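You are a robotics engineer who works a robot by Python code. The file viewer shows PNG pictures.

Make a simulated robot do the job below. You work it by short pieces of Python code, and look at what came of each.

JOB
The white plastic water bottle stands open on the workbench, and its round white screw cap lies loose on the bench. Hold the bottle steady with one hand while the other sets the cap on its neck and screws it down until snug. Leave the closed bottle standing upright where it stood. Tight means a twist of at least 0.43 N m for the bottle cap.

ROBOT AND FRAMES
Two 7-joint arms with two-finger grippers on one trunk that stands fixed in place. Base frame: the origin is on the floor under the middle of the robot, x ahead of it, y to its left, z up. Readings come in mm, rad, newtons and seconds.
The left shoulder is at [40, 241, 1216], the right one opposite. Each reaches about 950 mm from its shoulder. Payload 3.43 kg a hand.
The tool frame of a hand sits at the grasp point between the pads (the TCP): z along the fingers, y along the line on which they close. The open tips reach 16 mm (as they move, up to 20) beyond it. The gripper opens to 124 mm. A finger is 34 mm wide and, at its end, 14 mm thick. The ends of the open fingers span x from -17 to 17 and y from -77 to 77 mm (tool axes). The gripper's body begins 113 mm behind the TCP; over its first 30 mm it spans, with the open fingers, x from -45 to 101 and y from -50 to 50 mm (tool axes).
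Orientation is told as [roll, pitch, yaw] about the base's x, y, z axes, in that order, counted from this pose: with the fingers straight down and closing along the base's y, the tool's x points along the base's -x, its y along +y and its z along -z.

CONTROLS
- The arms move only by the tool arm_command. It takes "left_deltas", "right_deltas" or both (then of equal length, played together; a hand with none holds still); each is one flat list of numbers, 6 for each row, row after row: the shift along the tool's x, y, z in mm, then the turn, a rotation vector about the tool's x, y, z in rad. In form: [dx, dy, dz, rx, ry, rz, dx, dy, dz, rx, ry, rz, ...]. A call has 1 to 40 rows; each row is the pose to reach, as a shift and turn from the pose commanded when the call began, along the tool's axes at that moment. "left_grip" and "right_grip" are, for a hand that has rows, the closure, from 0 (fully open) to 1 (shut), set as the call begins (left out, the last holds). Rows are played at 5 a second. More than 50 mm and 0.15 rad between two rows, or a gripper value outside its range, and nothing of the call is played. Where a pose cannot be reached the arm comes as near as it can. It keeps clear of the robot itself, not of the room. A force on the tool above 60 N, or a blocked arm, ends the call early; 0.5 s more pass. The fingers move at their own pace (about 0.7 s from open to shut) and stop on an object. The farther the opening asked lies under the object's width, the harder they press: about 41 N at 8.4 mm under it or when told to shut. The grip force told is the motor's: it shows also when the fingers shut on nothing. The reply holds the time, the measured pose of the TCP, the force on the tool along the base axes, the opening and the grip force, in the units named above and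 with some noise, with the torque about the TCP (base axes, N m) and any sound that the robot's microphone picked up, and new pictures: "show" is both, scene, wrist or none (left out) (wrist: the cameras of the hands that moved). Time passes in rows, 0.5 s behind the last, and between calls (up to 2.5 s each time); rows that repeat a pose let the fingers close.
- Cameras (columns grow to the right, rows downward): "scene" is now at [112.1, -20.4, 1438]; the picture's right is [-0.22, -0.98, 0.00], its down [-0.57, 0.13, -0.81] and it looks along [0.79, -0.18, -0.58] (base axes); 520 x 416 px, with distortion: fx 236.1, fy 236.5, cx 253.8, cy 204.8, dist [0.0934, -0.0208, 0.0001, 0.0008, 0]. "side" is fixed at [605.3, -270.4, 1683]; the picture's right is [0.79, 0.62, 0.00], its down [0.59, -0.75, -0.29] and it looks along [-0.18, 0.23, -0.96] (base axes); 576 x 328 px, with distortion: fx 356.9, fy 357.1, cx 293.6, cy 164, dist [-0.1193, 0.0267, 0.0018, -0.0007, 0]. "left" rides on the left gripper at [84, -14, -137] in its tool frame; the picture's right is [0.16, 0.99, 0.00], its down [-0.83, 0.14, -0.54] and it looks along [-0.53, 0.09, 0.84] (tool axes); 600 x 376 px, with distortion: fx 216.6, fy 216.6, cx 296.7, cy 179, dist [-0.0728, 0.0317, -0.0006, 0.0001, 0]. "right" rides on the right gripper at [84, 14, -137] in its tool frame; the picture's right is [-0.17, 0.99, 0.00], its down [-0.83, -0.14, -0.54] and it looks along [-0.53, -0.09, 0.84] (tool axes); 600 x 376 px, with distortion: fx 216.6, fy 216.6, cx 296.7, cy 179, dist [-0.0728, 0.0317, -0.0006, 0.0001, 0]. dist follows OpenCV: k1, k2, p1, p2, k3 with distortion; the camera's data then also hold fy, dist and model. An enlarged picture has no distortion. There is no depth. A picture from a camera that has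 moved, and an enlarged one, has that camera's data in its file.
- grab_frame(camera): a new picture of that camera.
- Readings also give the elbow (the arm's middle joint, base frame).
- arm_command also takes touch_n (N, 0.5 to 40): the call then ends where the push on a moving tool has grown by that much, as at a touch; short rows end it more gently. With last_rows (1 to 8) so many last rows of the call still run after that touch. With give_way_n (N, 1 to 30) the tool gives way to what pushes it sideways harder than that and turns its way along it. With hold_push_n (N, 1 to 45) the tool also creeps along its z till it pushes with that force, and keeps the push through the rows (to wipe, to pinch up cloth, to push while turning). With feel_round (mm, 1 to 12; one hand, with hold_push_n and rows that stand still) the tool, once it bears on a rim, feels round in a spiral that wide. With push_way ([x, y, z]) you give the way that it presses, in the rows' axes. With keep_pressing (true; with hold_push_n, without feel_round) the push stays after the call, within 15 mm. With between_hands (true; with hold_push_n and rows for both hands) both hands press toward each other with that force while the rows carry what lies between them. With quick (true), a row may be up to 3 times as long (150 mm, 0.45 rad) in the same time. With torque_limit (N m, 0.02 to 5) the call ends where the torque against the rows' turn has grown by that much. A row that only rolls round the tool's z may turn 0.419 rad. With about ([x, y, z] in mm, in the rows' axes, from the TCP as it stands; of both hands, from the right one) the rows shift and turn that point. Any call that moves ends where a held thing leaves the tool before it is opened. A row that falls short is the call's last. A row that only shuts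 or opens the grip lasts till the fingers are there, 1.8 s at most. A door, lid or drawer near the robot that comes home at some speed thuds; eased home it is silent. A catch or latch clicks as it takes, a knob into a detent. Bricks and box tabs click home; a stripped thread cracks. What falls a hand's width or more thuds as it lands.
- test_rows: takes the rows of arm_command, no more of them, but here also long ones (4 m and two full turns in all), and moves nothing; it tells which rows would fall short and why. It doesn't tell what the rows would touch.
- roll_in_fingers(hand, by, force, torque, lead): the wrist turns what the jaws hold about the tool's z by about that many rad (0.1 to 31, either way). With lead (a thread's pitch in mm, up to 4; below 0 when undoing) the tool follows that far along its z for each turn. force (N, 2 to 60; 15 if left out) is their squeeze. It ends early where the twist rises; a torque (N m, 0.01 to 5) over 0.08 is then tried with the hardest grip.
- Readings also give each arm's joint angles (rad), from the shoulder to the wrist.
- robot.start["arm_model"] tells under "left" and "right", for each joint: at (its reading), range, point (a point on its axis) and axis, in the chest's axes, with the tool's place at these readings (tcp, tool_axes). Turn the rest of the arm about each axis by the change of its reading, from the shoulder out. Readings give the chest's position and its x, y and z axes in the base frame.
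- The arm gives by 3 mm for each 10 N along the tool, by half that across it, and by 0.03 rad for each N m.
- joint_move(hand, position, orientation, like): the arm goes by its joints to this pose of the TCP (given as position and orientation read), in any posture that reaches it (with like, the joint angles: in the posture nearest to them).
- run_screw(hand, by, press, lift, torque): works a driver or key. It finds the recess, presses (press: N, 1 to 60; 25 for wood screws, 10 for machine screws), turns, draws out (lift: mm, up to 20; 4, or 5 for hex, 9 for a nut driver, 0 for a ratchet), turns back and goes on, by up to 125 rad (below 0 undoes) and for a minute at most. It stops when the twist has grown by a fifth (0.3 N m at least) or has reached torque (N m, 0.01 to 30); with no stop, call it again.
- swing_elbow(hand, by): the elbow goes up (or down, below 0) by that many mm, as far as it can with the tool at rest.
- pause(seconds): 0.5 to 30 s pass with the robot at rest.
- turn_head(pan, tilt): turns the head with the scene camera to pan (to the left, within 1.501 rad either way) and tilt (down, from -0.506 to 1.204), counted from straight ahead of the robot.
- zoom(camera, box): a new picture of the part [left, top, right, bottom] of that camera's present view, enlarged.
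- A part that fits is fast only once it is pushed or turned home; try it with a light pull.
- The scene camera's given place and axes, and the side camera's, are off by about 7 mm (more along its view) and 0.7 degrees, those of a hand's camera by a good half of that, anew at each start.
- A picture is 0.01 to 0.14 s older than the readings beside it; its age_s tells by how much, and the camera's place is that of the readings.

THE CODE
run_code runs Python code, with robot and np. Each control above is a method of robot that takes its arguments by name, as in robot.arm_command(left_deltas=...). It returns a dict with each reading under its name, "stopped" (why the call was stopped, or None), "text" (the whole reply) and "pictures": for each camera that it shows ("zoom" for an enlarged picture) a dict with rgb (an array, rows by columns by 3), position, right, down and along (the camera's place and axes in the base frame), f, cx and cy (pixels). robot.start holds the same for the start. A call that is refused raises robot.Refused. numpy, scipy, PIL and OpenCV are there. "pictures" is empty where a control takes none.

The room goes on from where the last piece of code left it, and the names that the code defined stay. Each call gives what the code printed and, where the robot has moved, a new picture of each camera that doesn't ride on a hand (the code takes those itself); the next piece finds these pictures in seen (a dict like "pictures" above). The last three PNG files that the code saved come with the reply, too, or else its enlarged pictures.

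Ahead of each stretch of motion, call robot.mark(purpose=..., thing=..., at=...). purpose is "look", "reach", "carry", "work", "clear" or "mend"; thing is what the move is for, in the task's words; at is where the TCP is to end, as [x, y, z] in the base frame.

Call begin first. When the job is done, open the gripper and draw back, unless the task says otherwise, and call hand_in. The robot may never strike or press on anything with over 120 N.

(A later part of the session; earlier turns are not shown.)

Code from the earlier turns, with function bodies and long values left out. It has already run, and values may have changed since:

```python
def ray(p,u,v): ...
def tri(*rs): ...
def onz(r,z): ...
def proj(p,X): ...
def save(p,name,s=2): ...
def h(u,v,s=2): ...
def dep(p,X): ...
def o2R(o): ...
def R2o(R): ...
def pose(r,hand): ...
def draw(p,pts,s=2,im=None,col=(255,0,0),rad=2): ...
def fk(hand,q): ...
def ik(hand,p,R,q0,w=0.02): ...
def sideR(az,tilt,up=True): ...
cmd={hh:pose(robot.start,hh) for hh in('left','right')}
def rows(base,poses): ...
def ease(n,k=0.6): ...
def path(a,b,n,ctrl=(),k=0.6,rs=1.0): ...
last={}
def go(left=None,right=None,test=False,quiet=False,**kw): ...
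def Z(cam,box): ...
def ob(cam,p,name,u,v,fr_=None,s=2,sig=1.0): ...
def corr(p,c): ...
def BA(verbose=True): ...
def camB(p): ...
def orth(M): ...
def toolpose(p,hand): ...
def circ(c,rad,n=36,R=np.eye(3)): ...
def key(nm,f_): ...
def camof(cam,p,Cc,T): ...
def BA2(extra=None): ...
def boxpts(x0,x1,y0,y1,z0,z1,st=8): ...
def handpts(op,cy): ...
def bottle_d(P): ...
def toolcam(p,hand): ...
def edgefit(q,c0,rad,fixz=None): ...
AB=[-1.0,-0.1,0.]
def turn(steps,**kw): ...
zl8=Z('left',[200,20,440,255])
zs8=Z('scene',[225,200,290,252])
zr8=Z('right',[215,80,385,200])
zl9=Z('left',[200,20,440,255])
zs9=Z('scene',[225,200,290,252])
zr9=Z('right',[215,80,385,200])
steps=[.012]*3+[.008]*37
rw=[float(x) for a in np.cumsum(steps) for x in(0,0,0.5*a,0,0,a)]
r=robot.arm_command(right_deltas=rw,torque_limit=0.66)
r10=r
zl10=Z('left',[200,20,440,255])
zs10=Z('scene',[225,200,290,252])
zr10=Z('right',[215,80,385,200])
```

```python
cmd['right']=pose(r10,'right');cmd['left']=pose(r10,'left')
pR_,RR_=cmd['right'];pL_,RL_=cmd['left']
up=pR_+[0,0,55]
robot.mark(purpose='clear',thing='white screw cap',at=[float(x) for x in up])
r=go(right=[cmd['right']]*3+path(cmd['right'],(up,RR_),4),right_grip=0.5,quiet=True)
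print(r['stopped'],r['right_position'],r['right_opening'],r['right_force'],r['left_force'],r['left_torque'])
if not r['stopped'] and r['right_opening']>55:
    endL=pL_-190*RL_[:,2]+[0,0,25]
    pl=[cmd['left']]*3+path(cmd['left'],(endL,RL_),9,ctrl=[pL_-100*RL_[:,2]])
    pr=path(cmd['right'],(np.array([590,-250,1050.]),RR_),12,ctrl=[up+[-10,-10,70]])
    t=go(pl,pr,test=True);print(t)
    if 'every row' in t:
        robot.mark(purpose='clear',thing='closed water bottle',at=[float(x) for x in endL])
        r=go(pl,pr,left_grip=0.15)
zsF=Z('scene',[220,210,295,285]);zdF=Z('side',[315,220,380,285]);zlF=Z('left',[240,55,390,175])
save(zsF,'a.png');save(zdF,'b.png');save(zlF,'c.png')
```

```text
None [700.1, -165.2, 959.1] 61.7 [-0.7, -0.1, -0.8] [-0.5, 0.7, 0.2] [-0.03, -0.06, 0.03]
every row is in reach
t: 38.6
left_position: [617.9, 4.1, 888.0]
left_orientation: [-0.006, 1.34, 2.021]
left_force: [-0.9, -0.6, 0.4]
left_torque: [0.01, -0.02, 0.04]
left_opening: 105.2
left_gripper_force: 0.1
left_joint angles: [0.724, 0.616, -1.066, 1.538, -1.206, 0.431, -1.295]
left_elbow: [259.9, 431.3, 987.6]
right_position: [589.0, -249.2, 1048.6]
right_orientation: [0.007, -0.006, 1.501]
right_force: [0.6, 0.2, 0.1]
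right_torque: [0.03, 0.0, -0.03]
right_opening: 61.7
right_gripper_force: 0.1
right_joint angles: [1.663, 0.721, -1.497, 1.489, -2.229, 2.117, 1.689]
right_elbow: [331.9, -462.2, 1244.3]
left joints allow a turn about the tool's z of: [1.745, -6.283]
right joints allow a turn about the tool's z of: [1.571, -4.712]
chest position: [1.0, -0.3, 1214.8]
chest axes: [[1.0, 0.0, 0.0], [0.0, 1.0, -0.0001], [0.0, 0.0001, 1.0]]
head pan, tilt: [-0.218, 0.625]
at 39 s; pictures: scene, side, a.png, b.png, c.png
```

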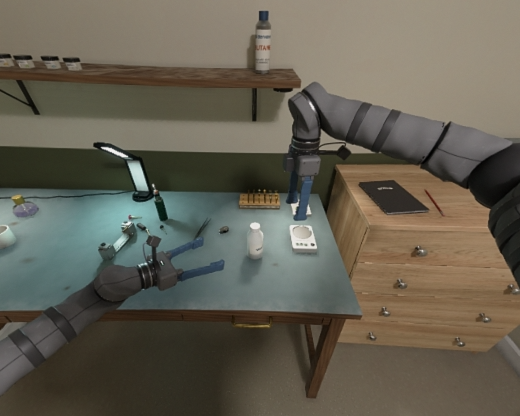

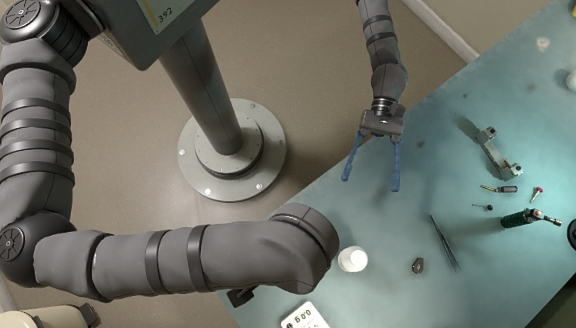

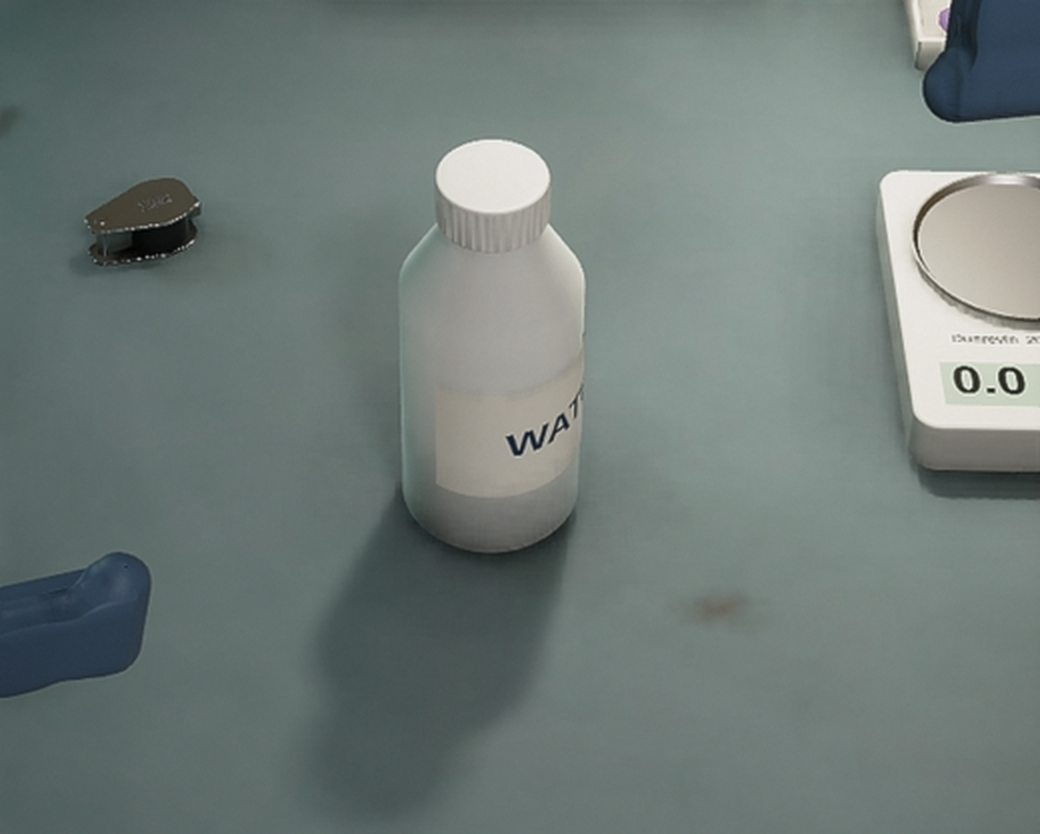

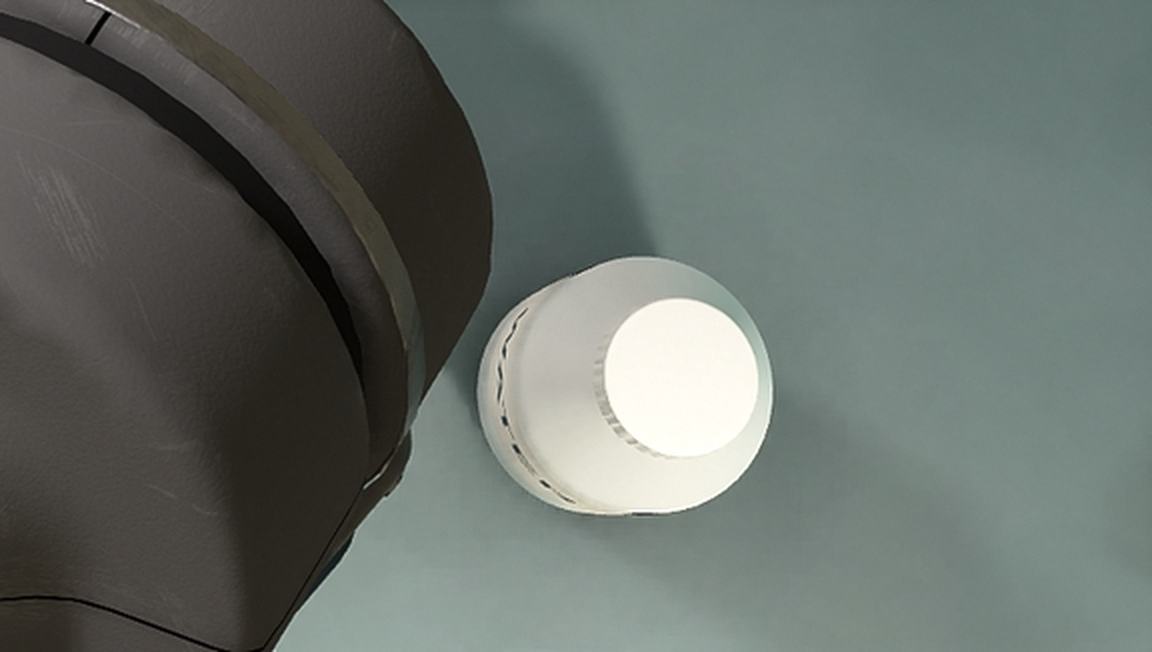

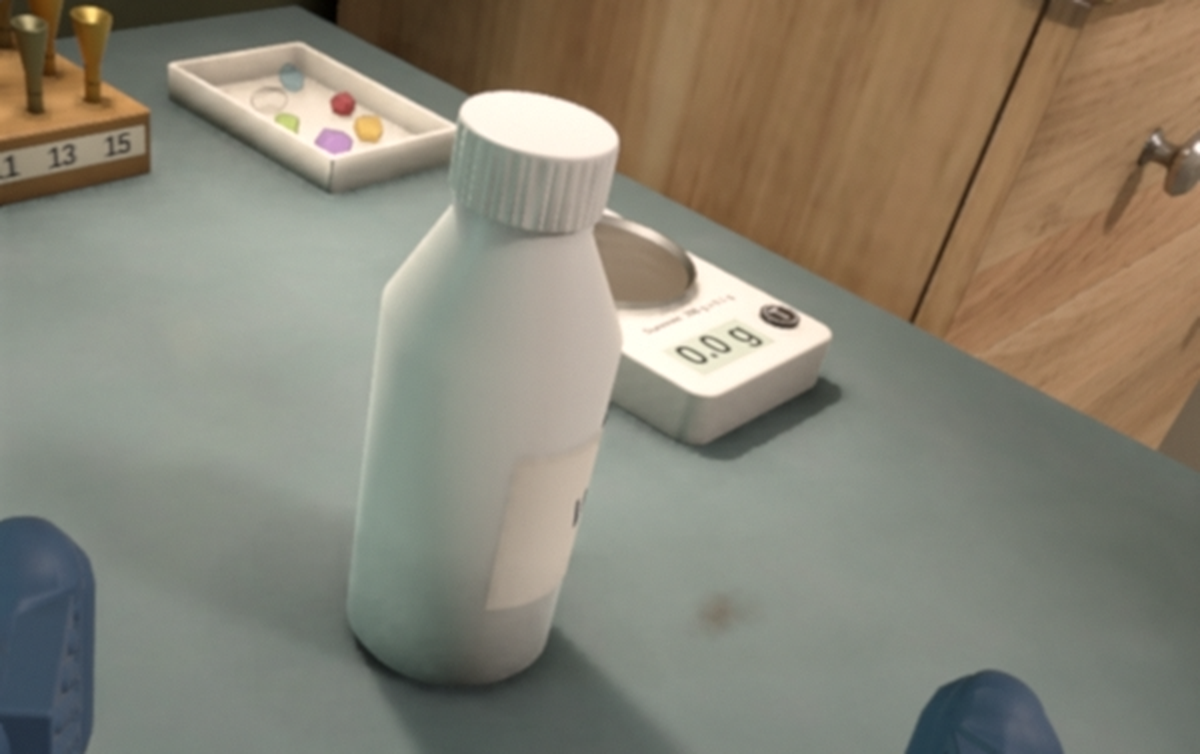

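Request:
hand_in()

```text
Handed in.
```

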